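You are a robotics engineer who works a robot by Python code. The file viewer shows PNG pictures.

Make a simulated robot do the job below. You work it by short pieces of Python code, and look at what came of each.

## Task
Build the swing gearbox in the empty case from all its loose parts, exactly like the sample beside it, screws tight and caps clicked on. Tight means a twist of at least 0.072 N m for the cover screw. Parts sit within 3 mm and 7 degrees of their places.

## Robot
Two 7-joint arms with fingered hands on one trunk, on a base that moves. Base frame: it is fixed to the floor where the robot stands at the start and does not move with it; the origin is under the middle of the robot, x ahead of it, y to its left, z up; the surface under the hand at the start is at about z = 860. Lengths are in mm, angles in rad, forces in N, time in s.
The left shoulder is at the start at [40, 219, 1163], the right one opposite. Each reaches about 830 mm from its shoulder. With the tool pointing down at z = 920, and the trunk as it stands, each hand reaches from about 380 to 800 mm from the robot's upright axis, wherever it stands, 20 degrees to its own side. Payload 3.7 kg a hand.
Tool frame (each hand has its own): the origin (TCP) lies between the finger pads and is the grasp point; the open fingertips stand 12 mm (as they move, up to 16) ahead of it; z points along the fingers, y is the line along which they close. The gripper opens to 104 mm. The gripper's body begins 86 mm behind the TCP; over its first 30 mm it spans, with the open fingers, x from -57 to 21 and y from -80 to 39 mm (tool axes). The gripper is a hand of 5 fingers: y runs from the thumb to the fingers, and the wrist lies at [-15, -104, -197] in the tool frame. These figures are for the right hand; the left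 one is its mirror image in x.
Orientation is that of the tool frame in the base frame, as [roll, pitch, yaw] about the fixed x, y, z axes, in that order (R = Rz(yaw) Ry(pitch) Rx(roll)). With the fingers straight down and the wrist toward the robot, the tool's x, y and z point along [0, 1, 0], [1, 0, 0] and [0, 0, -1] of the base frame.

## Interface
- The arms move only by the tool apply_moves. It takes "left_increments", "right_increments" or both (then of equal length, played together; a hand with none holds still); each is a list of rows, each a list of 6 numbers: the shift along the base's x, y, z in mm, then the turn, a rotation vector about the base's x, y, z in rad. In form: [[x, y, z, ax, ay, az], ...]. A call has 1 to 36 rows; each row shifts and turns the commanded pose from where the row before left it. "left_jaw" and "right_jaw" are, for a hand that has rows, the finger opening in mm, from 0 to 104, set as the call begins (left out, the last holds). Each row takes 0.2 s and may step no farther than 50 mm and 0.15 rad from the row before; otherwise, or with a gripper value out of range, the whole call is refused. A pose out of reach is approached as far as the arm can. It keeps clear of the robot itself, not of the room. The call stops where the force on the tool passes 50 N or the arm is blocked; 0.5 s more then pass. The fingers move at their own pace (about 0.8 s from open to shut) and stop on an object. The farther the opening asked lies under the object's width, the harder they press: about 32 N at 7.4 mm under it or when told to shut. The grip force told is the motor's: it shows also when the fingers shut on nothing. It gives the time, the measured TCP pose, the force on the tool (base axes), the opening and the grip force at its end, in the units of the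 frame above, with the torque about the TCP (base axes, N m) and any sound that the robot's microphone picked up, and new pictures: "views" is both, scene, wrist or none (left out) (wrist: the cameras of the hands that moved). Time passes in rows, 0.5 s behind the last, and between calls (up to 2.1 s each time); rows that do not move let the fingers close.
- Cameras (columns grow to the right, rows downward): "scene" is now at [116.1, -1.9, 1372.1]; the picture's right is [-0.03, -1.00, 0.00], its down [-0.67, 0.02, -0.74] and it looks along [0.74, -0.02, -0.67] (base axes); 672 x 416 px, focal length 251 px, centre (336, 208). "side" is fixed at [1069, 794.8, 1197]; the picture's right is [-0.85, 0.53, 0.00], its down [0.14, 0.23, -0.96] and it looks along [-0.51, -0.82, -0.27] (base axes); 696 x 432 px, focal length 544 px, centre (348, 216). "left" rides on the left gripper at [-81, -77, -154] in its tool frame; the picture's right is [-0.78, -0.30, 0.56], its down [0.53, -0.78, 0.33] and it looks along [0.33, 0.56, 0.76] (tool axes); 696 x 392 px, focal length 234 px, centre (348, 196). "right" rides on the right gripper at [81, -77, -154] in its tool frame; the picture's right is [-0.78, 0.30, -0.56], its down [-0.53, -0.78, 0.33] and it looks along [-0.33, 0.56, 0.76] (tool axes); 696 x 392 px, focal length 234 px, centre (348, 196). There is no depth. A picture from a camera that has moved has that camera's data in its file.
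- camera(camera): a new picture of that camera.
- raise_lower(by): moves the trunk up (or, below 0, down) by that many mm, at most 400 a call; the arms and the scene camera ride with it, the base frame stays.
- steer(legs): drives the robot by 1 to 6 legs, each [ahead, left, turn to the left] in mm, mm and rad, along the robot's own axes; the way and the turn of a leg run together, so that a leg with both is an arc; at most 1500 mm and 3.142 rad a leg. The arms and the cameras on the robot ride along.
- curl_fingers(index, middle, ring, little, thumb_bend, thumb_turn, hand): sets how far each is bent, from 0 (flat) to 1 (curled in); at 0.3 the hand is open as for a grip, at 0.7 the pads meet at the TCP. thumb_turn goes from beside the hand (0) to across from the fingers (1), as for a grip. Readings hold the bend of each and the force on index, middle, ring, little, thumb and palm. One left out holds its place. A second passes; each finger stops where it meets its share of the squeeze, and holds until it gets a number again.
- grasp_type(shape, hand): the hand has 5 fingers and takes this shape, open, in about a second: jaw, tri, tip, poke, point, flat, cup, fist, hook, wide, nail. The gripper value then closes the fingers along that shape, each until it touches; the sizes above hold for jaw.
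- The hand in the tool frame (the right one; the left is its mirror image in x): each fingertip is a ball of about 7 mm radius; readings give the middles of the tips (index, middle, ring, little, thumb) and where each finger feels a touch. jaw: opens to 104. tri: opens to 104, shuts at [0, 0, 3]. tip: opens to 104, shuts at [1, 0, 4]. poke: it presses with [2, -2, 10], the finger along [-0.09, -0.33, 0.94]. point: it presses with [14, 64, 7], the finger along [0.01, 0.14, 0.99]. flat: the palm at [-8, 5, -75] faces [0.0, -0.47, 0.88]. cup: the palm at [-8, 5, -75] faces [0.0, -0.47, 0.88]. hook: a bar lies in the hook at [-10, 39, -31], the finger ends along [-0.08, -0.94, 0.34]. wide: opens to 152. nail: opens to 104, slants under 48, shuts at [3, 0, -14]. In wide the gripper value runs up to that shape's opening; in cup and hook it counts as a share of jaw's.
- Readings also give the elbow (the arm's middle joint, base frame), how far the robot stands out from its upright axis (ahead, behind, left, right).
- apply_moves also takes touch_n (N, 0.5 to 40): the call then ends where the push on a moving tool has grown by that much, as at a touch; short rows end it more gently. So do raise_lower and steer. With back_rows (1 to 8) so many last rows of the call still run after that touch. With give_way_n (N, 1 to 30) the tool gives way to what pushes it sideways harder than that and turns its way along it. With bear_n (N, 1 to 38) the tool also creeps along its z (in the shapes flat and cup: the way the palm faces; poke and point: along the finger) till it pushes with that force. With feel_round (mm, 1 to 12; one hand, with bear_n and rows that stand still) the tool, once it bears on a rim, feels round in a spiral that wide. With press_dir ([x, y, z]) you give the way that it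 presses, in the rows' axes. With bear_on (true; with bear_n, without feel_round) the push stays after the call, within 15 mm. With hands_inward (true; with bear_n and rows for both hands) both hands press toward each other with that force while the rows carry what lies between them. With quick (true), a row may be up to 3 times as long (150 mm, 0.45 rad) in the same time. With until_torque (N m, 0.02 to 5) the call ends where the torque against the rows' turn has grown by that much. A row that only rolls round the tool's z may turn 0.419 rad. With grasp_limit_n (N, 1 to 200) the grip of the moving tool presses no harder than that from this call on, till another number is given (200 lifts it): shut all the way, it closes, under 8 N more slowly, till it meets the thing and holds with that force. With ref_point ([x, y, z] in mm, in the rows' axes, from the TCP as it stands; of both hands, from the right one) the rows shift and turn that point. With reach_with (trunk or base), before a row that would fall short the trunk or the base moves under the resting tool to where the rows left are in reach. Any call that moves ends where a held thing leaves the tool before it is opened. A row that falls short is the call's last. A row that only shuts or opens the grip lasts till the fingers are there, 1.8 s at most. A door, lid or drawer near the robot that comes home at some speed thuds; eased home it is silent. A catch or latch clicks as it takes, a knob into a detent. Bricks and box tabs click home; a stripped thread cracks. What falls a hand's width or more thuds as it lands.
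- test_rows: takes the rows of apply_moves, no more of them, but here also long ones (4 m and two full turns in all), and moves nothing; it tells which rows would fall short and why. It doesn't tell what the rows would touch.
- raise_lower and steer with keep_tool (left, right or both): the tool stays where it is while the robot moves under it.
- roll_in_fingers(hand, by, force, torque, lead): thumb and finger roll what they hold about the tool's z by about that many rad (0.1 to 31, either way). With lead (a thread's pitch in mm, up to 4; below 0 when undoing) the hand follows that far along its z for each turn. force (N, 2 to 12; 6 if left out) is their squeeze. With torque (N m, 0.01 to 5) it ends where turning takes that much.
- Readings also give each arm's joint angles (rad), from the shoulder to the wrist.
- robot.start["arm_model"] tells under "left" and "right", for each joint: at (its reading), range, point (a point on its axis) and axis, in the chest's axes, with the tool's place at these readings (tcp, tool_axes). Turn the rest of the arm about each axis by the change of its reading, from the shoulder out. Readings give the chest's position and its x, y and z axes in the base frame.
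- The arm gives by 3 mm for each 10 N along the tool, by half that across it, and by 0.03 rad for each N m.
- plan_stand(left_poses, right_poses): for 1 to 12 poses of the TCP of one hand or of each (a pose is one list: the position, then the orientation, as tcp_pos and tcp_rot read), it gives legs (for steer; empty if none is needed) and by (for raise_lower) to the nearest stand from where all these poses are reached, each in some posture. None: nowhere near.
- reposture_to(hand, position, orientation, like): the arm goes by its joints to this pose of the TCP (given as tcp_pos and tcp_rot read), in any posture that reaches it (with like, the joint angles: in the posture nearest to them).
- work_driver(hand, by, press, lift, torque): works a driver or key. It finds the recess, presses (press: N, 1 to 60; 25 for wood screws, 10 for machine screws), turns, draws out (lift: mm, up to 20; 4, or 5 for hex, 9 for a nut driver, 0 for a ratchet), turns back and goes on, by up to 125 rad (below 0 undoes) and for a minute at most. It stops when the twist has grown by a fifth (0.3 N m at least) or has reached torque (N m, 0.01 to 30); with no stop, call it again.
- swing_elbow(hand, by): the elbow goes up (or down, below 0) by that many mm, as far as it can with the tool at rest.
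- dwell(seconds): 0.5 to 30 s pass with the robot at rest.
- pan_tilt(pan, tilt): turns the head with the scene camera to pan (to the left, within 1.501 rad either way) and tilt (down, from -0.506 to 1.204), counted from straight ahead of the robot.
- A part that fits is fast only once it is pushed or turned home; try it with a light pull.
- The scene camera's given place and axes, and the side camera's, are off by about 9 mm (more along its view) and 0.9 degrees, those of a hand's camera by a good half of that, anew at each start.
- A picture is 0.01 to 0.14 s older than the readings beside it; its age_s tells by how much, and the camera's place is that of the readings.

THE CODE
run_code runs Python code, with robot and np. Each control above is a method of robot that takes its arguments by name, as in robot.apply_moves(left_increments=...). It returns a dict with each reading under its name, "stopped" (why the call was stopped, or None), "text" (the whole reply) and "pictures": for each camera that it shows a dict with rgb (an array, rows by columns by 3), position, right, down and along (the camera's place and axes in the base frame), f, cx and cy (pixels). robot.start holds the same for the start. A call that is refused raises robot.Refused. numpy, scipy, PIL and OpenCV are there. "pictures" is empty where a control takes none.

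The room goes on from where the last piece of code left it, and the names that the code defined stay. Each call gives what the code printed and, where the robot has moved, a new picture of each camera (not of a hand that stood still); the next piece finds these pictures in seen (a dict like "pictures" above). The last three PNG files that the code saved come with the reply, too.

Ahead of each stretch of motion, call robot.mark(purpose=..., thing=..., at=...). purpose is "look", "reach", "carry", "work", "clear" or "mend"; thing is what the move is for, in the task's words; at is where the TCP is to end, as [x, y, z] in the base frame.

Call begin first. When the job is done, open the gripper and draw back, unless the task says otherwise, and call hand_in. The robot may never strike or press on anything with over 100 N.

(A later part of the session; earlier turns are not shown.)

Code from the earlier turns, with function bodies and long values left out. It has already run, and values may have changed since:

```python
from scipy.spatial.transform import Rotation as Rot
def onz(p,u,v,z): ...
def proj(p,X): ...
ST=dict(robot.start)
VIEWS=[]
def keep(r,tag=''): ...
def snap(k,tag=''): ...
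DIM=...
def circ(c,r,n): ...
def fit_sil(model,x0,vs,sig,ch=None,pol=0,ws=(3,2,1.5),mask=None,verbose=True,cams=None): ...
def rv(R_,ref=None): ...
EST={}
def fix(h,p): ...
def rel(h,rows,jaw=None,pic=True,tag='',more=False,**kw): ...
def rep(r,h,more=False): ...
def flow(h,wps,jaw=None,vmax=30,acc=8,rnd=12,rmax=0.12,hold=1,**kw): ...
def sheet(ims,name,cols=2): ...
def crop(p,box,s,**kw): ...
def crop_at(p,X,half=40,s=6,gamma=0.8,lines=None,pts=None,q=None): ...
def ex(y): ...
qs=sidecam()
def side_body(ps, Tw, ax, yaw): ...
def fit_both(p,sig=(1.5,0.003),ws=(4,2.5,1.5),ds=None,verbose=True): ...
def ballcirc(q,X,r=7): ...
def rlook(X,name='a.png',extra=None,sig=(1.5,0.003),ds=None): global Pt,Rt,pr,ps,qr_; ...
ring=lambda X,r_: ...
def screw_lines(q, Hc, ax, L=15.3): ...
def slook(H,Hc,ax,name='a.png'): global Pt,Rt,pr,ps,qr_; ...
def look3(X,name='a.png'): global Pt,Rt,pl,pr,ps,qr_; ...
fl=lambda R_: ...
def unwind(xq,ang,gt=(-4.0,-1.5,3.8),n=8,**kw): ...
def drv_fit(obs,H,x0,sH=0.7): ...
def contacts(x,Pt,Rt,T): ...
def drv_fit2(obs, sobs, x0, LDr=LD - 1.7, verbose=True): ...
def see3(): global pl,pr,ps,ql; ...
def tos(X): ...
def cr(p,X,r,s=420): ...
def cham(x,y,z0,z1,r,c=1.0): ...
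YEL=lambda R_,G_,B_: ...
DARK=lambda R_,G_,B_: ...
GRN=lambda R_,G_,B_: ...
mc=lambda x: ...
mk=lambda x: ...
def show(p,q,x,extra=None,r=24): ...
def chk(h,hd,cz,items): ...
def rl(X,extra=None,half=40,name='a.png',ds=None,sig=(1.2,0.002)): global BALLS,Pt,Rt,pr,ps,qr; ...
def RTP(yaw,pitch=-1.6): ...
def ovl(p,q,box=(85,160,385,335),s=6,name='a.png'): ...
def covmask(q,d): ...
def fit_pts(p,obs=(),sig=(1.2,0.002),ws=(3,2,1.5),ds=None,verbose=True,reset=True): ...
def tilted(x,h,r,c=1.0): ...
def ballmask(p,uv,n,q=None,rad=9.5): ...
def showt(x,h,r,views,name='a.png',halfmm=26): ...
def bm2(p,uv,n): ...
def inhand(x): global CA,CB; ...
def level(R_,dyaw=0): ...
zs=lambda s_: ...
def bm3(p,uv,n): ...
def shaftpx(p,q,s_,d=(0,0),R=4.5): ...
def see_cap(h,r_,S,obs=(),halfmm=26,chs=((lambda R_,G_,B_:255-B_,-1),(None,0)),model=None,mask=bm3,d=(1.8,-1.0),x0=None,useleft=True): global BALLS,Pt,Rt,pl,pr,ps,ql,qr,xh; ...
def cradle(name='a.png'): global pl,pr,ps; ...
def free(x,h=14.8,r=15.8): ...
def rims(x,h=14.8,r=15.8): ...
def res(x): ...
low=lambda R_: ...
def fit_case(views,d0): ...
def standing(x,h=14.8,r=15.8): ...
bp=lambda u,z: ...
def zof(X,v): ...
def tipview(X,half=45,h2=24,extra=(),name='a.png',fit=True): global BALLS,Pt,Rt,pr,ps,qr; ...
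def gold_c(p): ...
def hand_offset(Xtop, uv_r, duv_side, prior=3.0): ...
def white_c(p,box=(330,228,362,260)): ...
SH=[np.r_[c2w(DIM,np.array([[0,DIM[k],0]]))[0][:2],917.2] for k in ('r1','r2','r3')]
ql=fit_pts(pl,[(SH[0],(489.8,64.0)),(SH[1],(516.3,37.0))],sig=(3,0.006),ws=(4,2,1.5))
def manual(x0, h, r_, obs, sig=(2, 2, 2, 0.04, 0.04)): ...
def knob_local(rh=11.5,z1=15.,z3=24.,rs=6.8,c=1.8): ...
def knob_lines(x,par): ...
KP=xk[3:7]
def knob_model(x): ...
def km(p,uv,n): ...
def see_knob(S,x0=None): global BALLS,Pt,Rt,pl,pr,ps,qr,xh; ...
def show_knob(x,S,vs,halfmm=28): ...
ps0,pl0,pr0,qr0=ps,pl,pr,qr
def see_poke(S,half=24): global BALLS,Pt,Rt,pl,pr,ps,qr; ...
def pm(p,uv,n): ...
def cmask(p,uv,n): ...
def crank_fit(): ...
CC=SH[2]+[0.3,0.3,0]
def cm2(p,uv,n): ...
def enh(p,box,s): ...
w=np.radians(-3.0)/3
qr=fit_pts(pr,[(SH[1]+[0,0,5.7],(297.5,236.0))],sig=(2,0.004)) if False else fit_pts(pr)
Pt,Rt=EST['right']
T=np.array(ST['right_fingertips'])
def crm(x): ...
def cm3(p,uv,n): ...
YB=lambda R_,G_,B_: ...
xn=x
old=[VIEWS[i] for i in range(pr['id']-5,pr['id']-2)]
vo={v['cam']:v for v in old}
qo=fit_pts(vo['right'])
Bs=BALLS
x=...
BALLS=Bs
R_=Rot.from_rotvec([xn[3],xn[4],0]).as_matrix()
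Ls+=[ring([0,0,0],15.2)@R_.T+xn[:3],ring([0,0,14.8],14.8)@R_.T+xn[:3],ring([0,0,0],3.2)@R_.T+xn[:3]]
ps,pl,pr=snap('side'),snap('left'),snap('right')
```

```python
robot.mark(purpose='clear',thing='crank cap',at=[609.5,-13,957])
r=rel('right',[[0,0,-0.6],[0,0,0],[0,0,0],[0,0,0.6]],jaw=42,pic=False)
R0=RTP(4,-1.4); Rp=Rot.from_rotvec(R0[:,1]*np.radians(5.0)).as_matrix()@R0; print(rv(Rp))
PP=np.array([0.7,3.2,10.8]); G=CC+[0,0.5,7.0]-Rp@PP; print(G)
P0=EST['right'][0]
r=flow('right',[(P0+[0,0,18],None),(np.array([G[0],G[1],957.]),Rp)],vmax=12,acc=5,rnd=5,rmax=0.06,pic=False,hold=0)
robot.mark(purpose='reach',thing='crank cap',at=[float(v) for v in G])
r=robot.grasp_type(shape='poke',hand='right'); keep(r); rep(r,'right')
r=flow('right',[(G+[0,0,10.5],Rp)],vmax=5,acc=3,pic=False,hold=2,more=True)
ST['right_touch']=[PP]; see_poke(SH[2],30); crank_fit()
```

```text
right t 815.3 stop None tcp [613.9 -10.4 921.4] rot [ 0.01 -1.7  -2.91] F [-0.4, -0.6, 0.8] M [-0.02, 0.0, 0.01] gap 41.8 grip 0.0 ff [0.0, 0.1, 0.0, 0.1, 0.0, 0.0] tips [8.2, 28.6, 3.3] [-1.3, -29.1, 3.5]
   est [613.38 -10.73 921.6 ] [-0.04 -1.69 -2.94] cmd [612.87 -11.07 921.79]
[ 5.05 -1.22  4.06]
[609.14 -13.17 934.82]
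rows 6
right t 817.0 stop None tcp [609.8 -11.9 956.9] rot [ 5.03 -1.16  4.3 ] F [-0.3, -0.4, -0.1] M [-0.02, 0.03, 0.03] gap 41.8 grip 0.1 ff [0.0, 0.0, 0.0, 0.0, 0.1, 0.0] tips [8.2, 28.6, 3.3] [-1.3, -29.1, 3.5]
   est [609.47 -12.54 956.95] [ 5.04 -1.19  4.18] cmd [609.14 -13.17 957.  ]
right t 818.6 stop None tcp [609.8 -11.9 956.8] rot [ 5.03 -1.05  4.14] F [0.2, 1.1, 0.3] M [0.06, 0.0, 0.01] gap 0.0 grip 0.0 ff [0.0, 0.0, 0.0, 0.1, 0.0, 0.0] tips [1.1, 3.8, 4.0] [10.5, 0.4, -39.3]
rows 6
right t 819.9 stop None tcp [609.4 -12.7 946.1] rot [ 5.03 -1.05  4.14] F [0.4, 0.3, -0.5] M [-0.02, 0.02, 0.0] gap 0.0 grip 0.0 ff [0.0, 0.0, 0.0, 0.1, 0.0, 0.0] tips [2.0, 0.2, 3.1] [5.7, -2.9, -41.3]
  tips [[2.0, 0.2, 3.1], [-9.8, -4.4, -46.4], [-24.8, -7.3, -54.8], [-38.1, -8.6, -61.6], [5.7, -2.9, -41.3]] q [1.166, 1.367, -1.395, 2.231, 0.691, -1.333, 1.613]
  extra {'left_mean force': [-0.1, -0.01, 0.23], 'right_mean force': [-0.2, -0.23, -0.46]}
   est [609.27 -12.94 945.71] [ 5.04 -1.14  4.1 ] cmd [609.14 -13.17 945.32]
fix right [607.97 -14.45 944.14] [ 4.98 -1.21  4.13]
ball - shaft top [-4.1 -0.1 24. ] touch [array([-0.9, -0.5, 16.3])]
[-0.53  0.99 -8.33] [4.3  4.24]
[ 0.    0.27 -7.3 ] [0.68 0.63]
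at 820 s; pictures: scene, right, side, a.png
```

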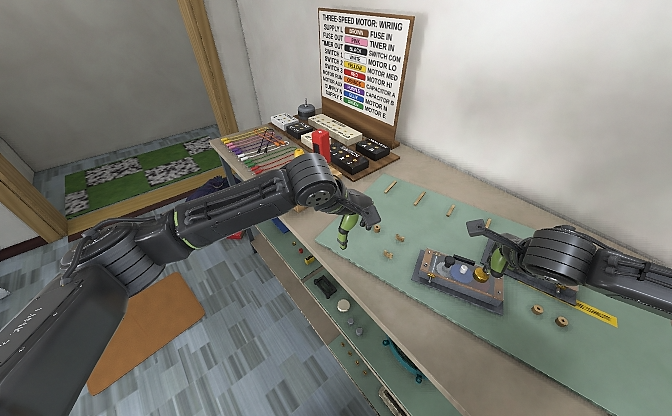

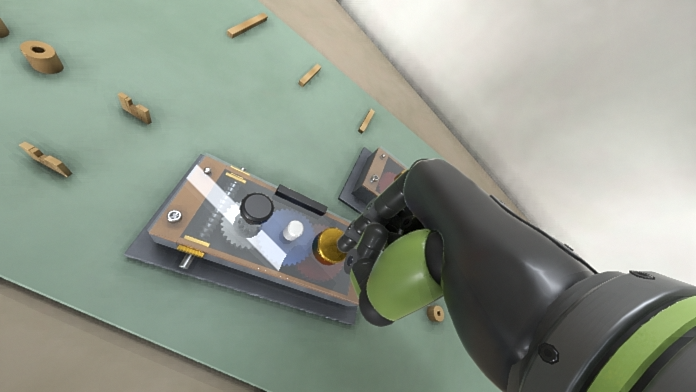

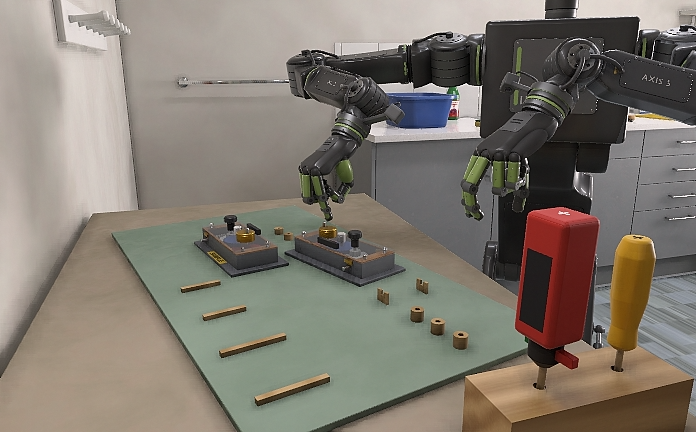

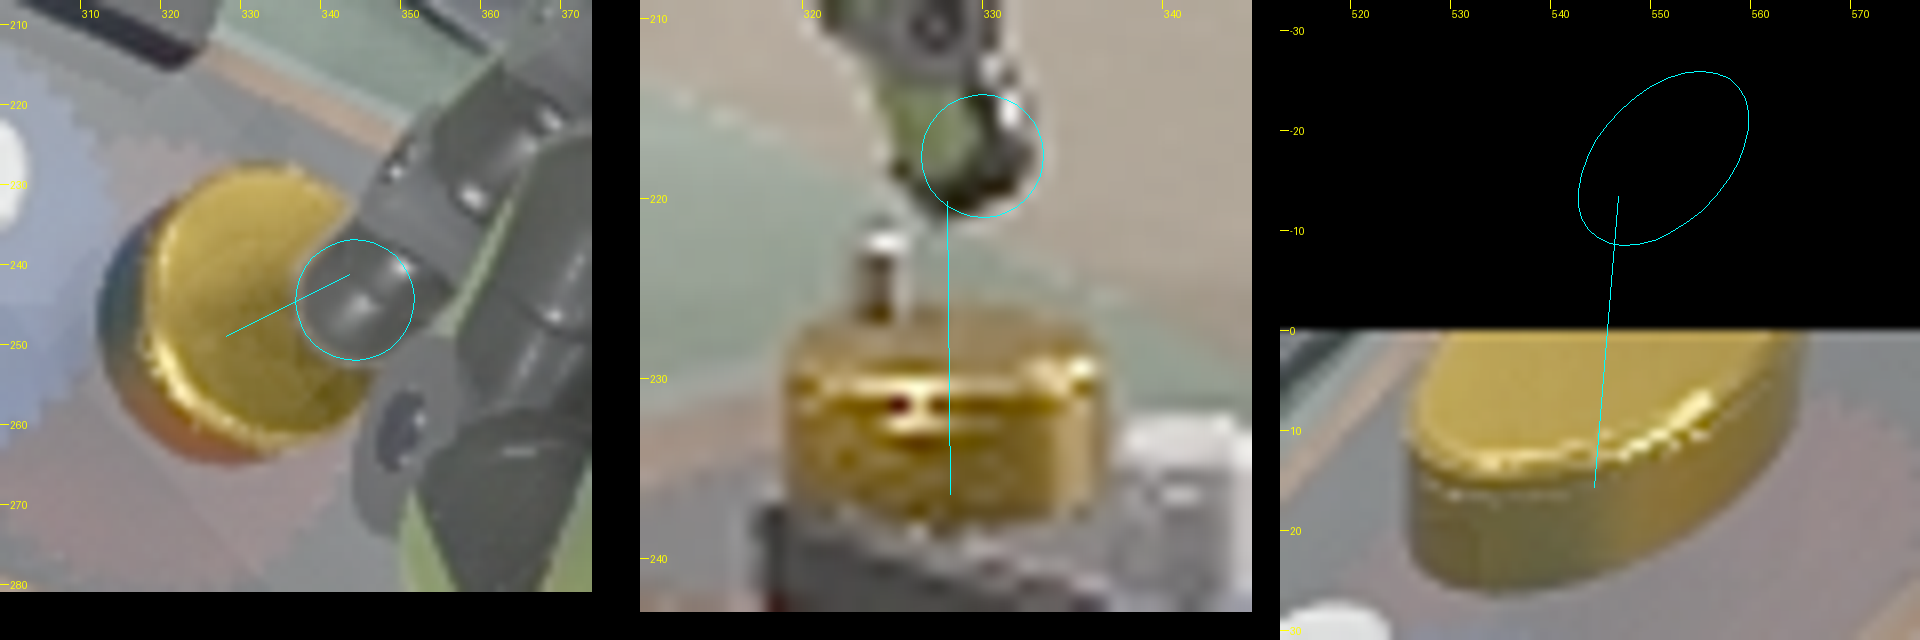

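```python
robot.mark(purpose='work',thing='crank cap',at=[608.8,-14,933.3])
rows=[[0,0.3,-1.8]]*2+[[0,0,-1.8]]*3+[[0,-0.08,-0.9]]*8+[[0,0,0]]*2
r=rel('right',rows,pic=False,touch_n=10,more=True)
see_poke(SH[2],30); crank_fit()
```

```text
right t 823.3 stop None tcp [608.7 -14.4 931.9] rot [ 5.33 -1.32  4.29] F [0.1, 0.4, 6.0] M [0.08, 0.02, 0.0] gap 0.0 grip 0.0 ff [6.1, 0.0, 0.0, 0.0, 0.0, 0.1] tips [2.0, 0.2, 3.1] [6.3, -4.5, -41.2]
  tips [[2.0, 0.2, 3.1], [-9.8, -4.4, -46.4], [-24.8, -7.3, -54.8], [-38.1, -8.6, -61.6], [6.3, -4.5, -41.2]] q [1.133, 1.36, -1.408, 2.218, 0.649, -1.306, 1.639]
  extra {'left_mean force': [0.31, 0.02, -0.09], 'right_mean force': [0.29, 0.93, 6.09], 'right_touch': [[4.3, 2.7, 10.5], None, None, None, None], 'heard': 'snap'}
   est [607.97 -14.49 927.94] [ 4.98 -1.21  4.13] cmd [607.97 -14.49 927.94]
fix right [607.69 -13.79 931.7 ] [ 5.34 -1.4   4.17]
ball - shaft top [-4.4  0.6 11.6] touch [array([-1.9,  3.8,  4.5])]
[-0.18  1.36 -9.28] [3.67 3.97]
[ 0.15  0.5  -8.22] [ 0.07 -0.04]
at 823 s; pictures: scene, right, side, a.png
```

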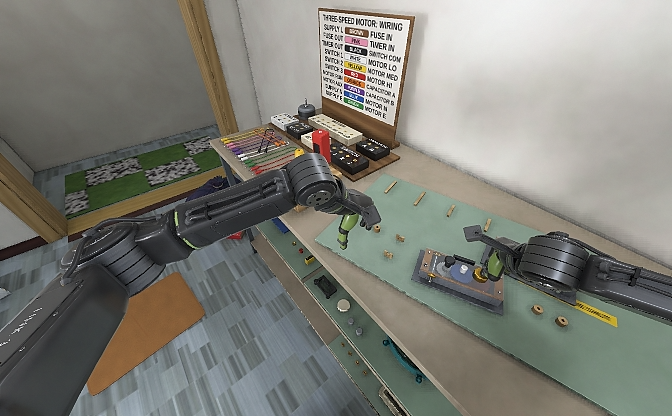

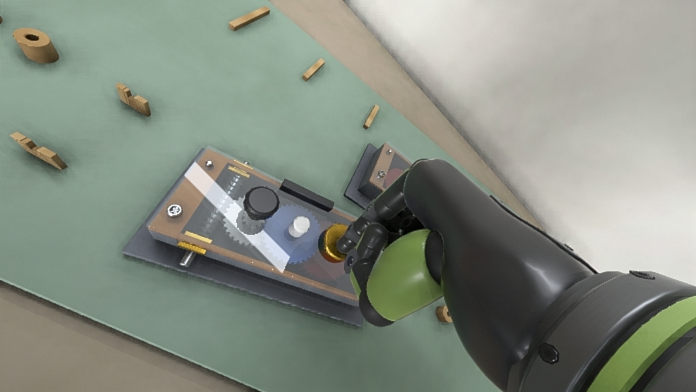

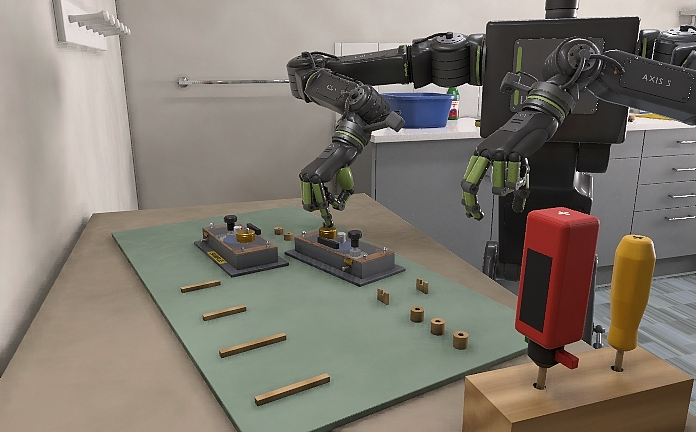

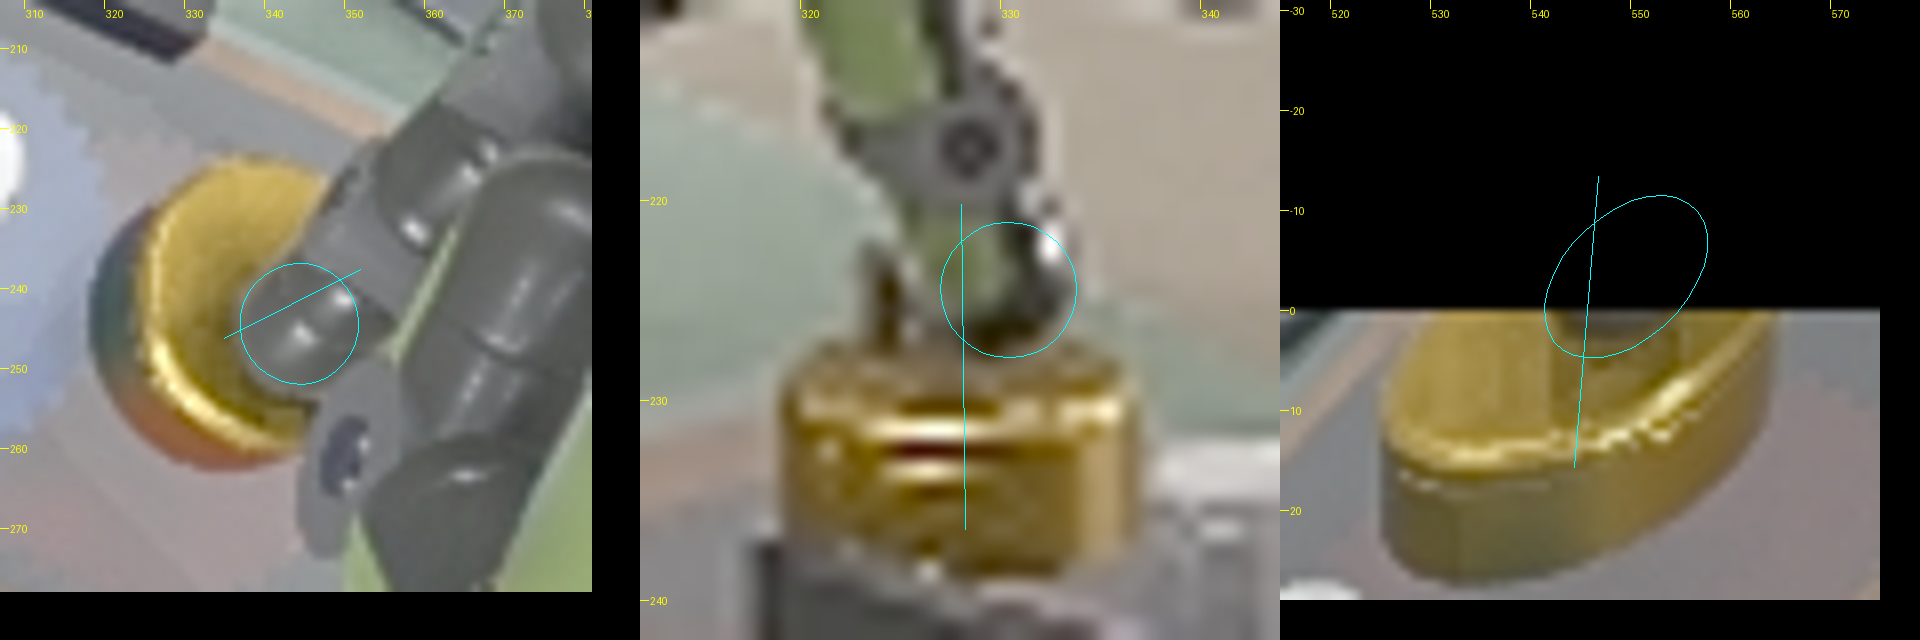

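```python
robot.mark(purpose='clear',thing='crank cap',at=[585,-75,1010])
P0=np.array([607.7,-14.3,927.5]); EST['right']=(P0,Rp)
r=flow('right',[(P0+[0,0.8,26],None),(np.array([585,-75,1010.]),RTP(12))],vmax=24,acc=6,rnd=10,pic=False)
r=robot.grasp_type(shape='jaw',hand='right'); keep(r); rep(r,'right')
pr=snap('right'); ps=snap('side'); pl=snap('left'); pc=snap('scene'); qr=fit_pts(pr)
sheet([crop(ps,(190,205,410,292),8,gamma=0.7)],'a.png',1)
sheet([crop(pl0,(465,0,585,80),7,gamma=0.7),crop(pl,(465,0,585,80),7,gamma=0.7)],'b.png',2)
sheet([crop_at(pr,np.array([606,26,905.]),105,8,gamma=0.75)],'c.png',1)
```

```text
rows 9
right t 825.4 stop None tcp [ 585.2  -74.6 1012.1] rot [ 0.43 -1.43 11.64] F [-0.6, -1.5, 0.5] M [0.03, 0.04, 0.0] gap 0.0 grip 0.0 ff [0.0, 0.0, 0.0, 0.0, 0.0, 0.1] tips [3.7, 1.9, 3.0] [6.3, -4.5, -41.2]
   est [ 585.1   -74.8  1011.05] [ 0.3  -1.51 11.82] cmd [ 585.  -75. 1010.]
right t 826.3 stop None tcp [ 585.2  -74.5 1011.9] rot [ 0.55 -1.48 11.52] F [0.0, 0.0, -0.6] M [0.0, 0.0, 0.02] gap 94.7 grip 0.0 ff [0.0, 0.0, 0.0, 0.0, 0.0, 0.0] tips [4.4, 54.9, 4.2] [-0.4, -57.4, 2.0]
view 627 n [45, 32] med 0.23 pts [] e [-0.78 -0.12  0.11] [ 0.07  0.64 -0.94]
at 827 s; pictures: scene, right, side, a.png, b.png, c.png
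```

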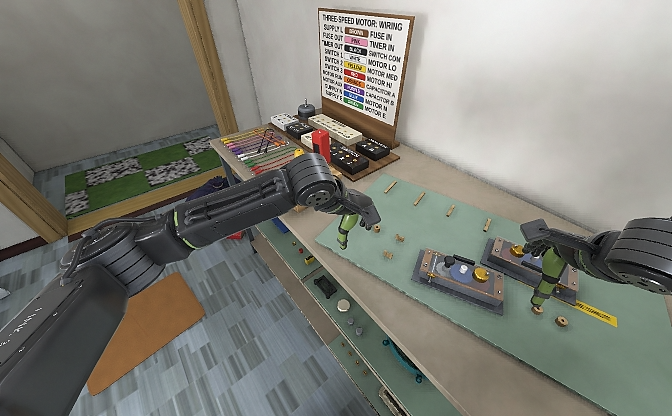

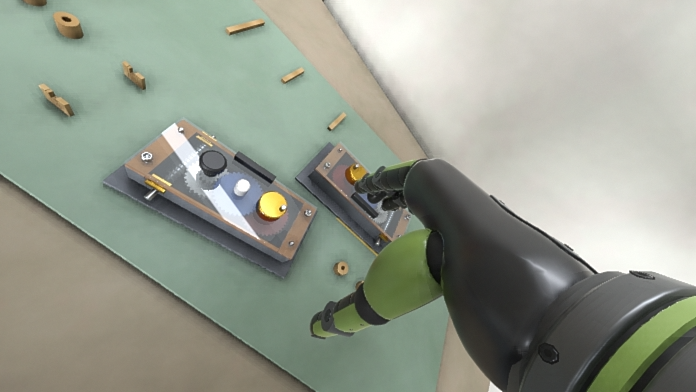

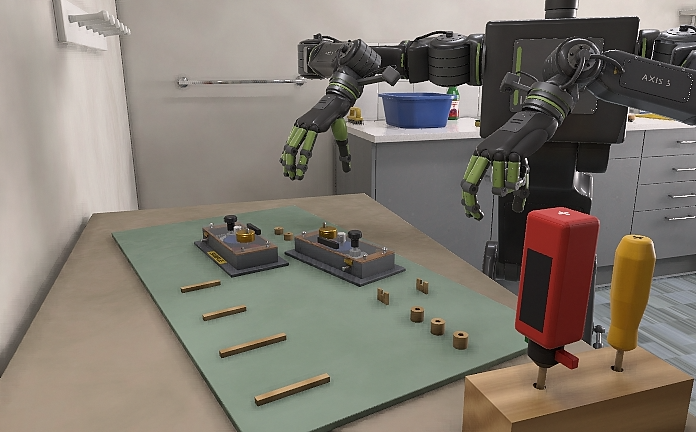

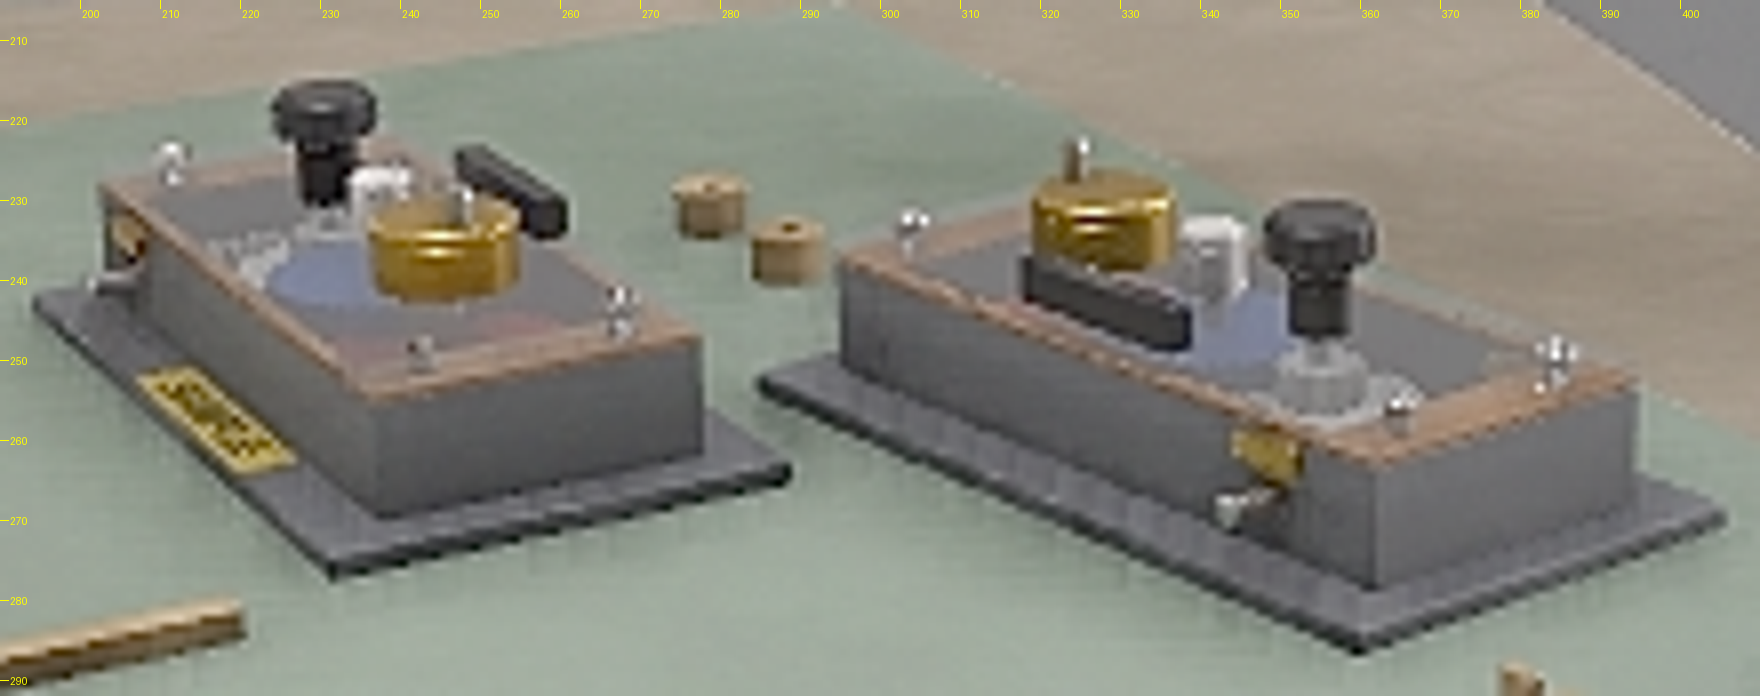

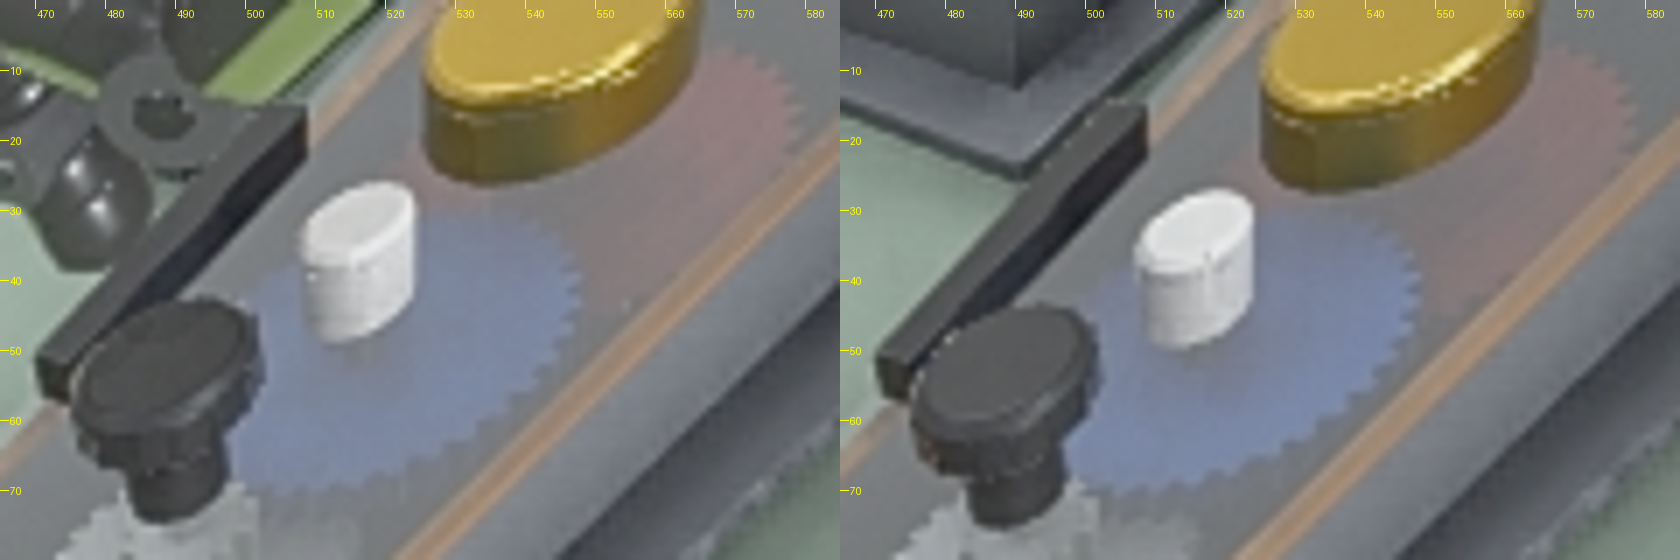

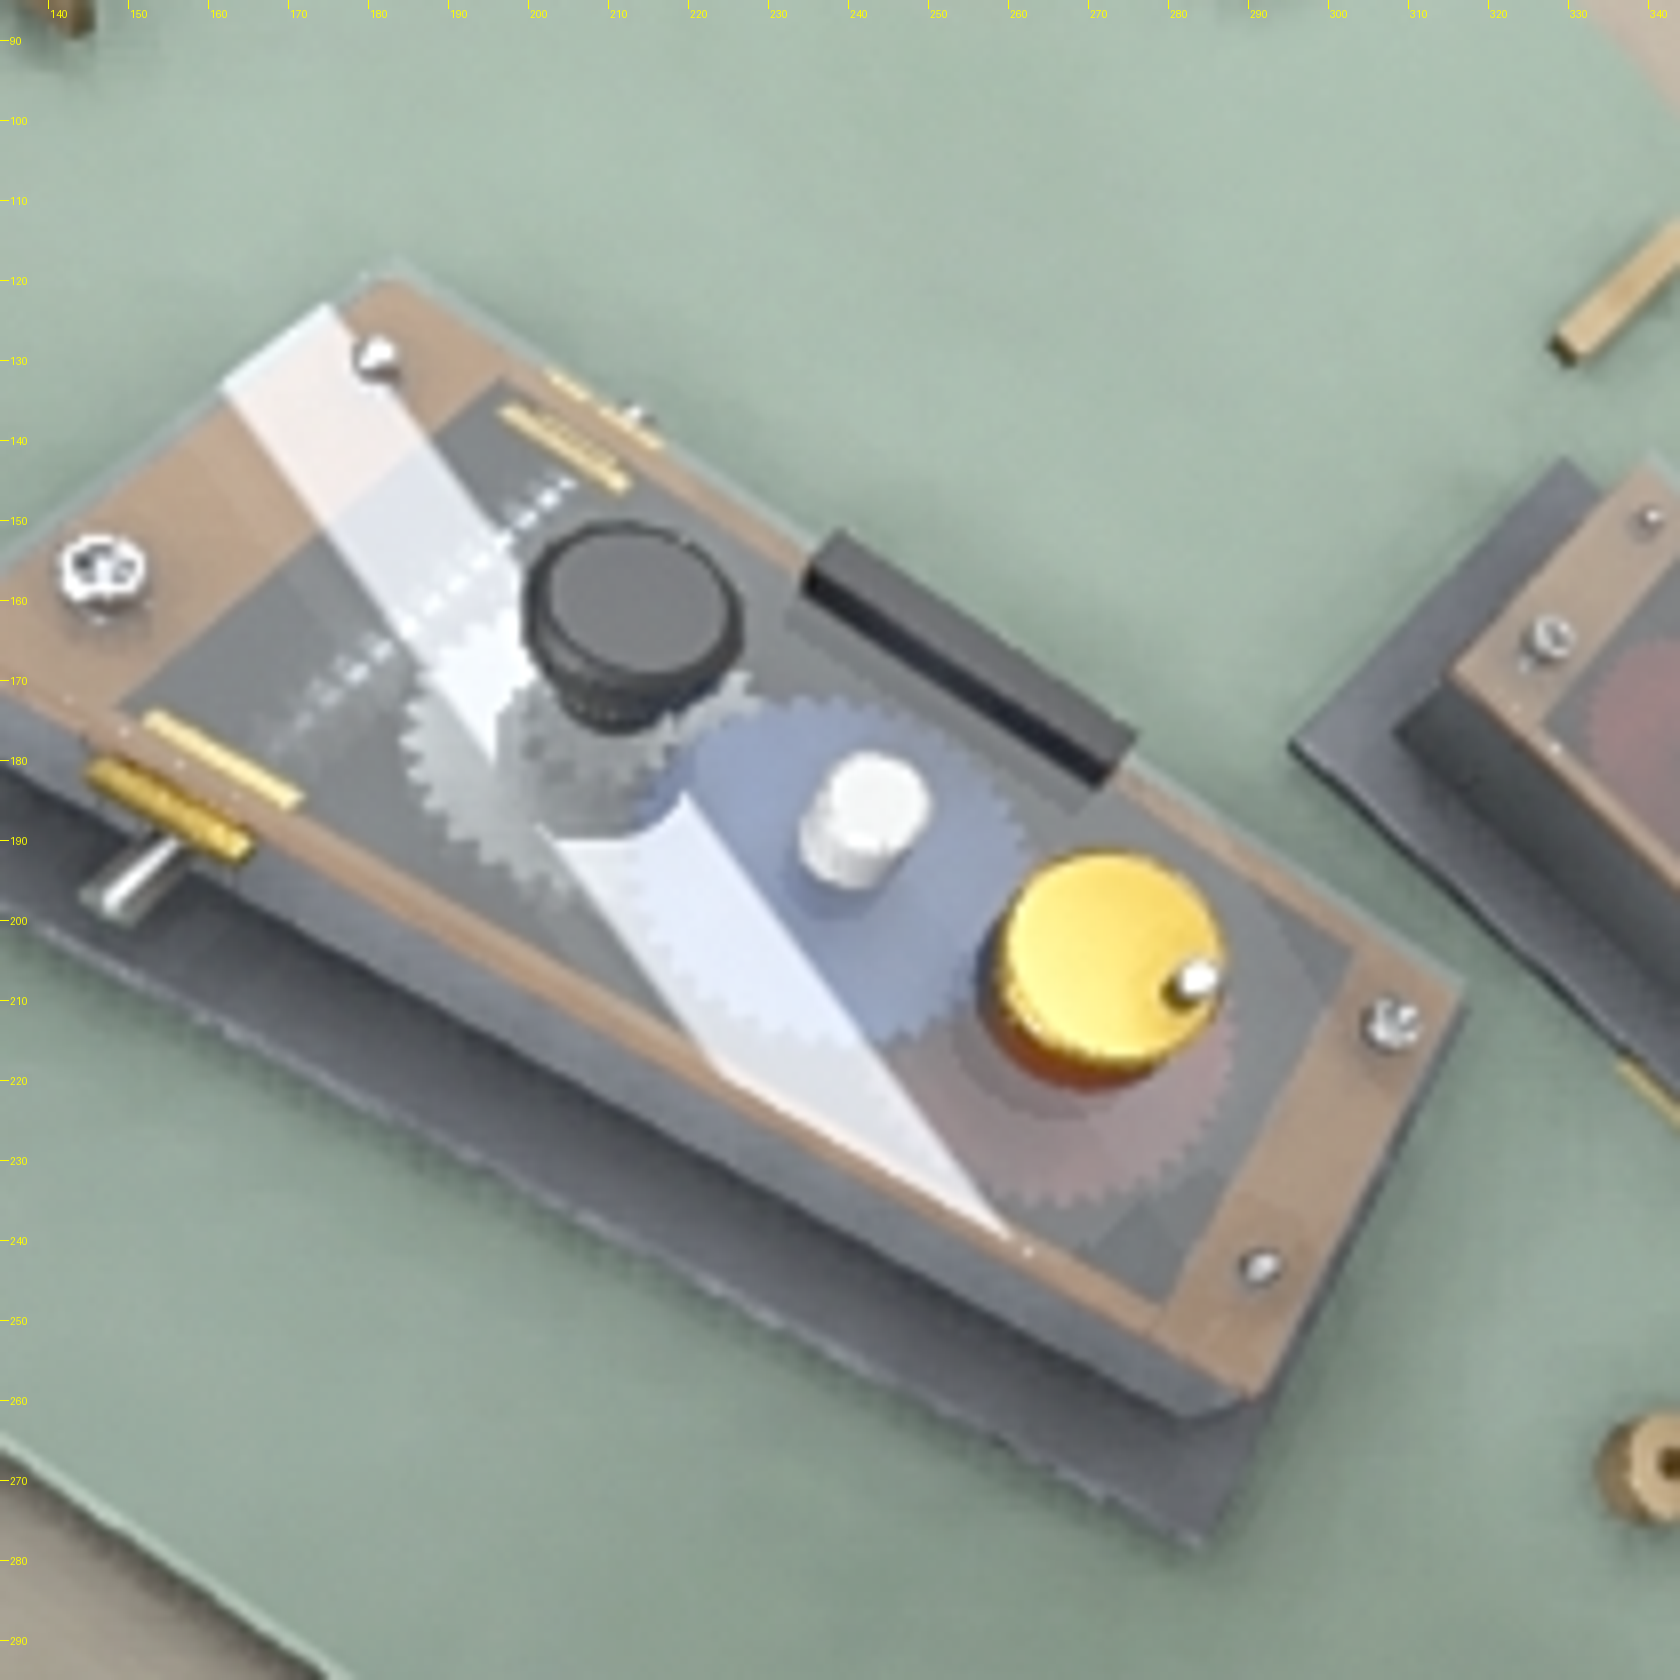

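```python
BALLS=[np.array([0,0,2000.])]*3
xk4=fit_sil(knob_model,np.r_[SH[0]+[0,0,-9],0,0],[pr,ps,pl],[2,2,2,.03,.03],ch=None,pol=0,cams=[qr,qs,ql],ws=(2,1.5),verbose=False); print('knob',xk4[:3]-SH[0],np.degrees(xk4[3:]))
xw=fit_sil(lambda x:tilted(x,14.8,6.8,0.9),np.r_[SH[1]+[0,0,-9],0,0],[pr,ps,pl],[2,2,2,.03,.03],ch=None,pol=0,cams=[qr,qs,ql],ws=(2,1.5),verbose=False); print('white',xw[:3]-SH[1],np.degrees(xw[3:]))
xc=fit_sil(crm,np.r_[SH[2]+[0,0,-9],0,0],[pr,ps,pl],[2,2,2,.03,.03],ch=None,pol=0,cams=[qr,qs,ql],ws=(2,1.5),mask=lambda p,uv,n:(p['cam']=='side')&(((n[:,1]>0.3)&(n[:,0]<0.05))|((n[:,1]<-0.3)&(uv[:,0]<327))),verbose=False); print('crank',xc[:3]-SH[2],np.degrees(xc[3:]))
Ct=onz(qr,273.1,204.6,922.9); Xp=onz(qr,283.4,207.0,930.3); d=Xp[:2]-Ct[:2]; print('pin',np.linalg.norm(d),np.degrees(np.arctan2(d[1],d[0])),'target',np.degrees(DIM['th'])-90)
L1=knob_lines(np.r_[SH[0][:2],908.1,0,0],KP)+[ring([*SH[1][:2],z],6.8) for z in (908.1,922.9)]+[ring([*SH[2][:2],z],15.4) for z in (908.1,922.9)]
L2=[np.array([tos(X) for X in l]) for l in L1]
sheet([crop(ps,(312,214,372,256),15,gamma=0.7,lines=[proj(qs,l) for l in L1]),crop(ps,(212,208,272,250),15,gamma=0.7,lines=[proj(qs,l) for l in L2])],'a.png',2)
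sheet([crop(pr,(250,182,296,228),18,gamma=1.0,pts=None)],'b.png',1)
sheet([crop(pc,(250,90,640,360),4,gamma=0.8)],'c.png',1)
```

```text
knob [ 0.35  0.28 -8.86] [0.04 0.09]
white [ 0.01  0.22 -8.92] [-0.11  0.61]
crank [ 0.31  0.47 -9.77] [0.9  0.72]
pin 9.940135142266989 -77.17329539015718 target -80.76860787253135
at 827 s; pictures: a.png, b.png, c.png
```

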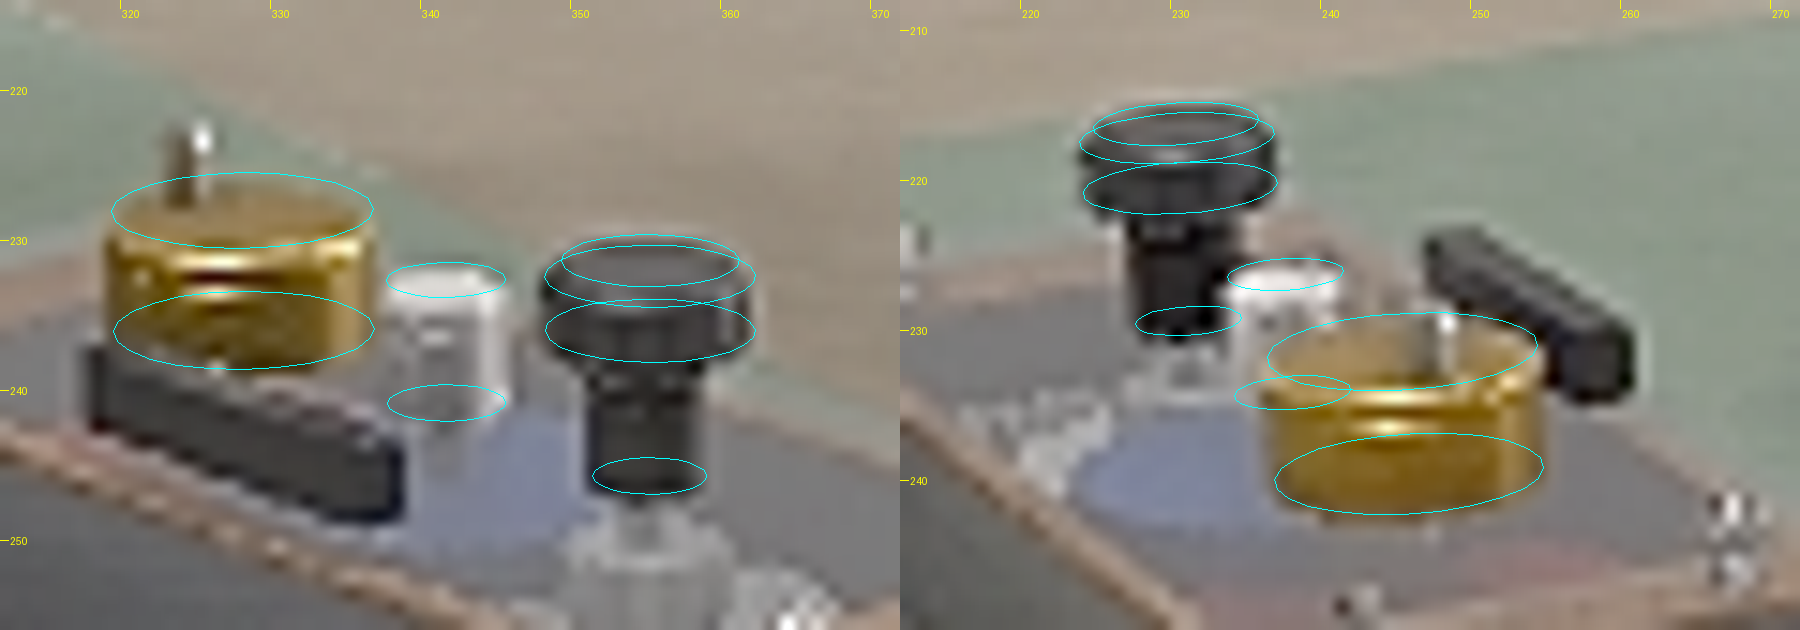

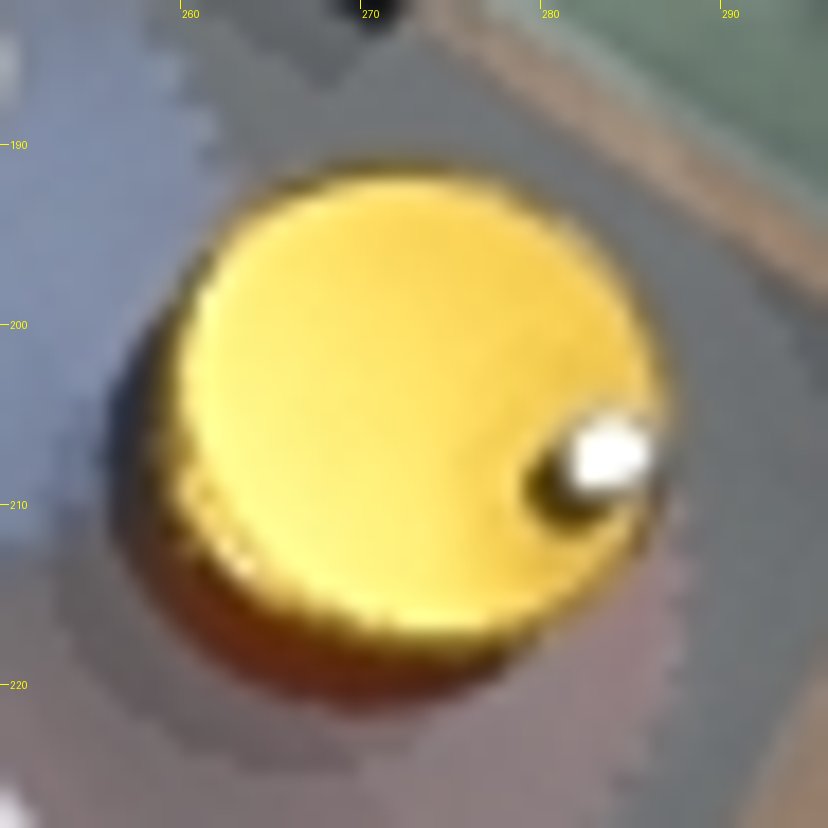

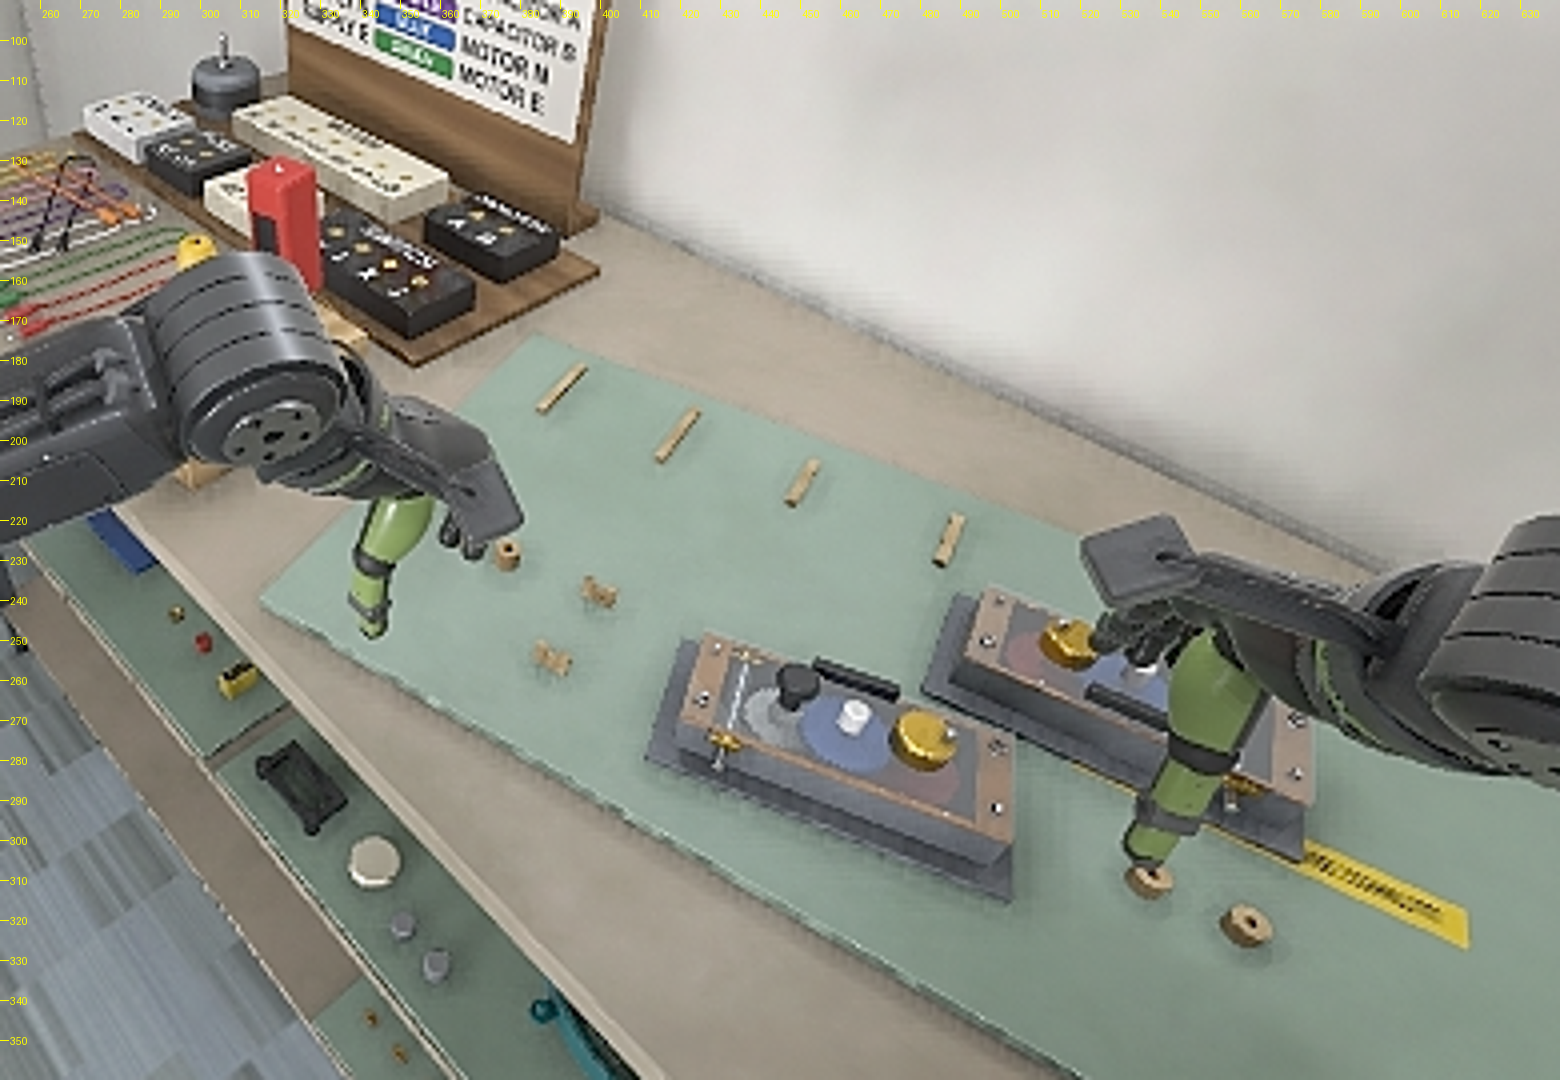

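Request:
hand_in()

```text
Handed in.
```

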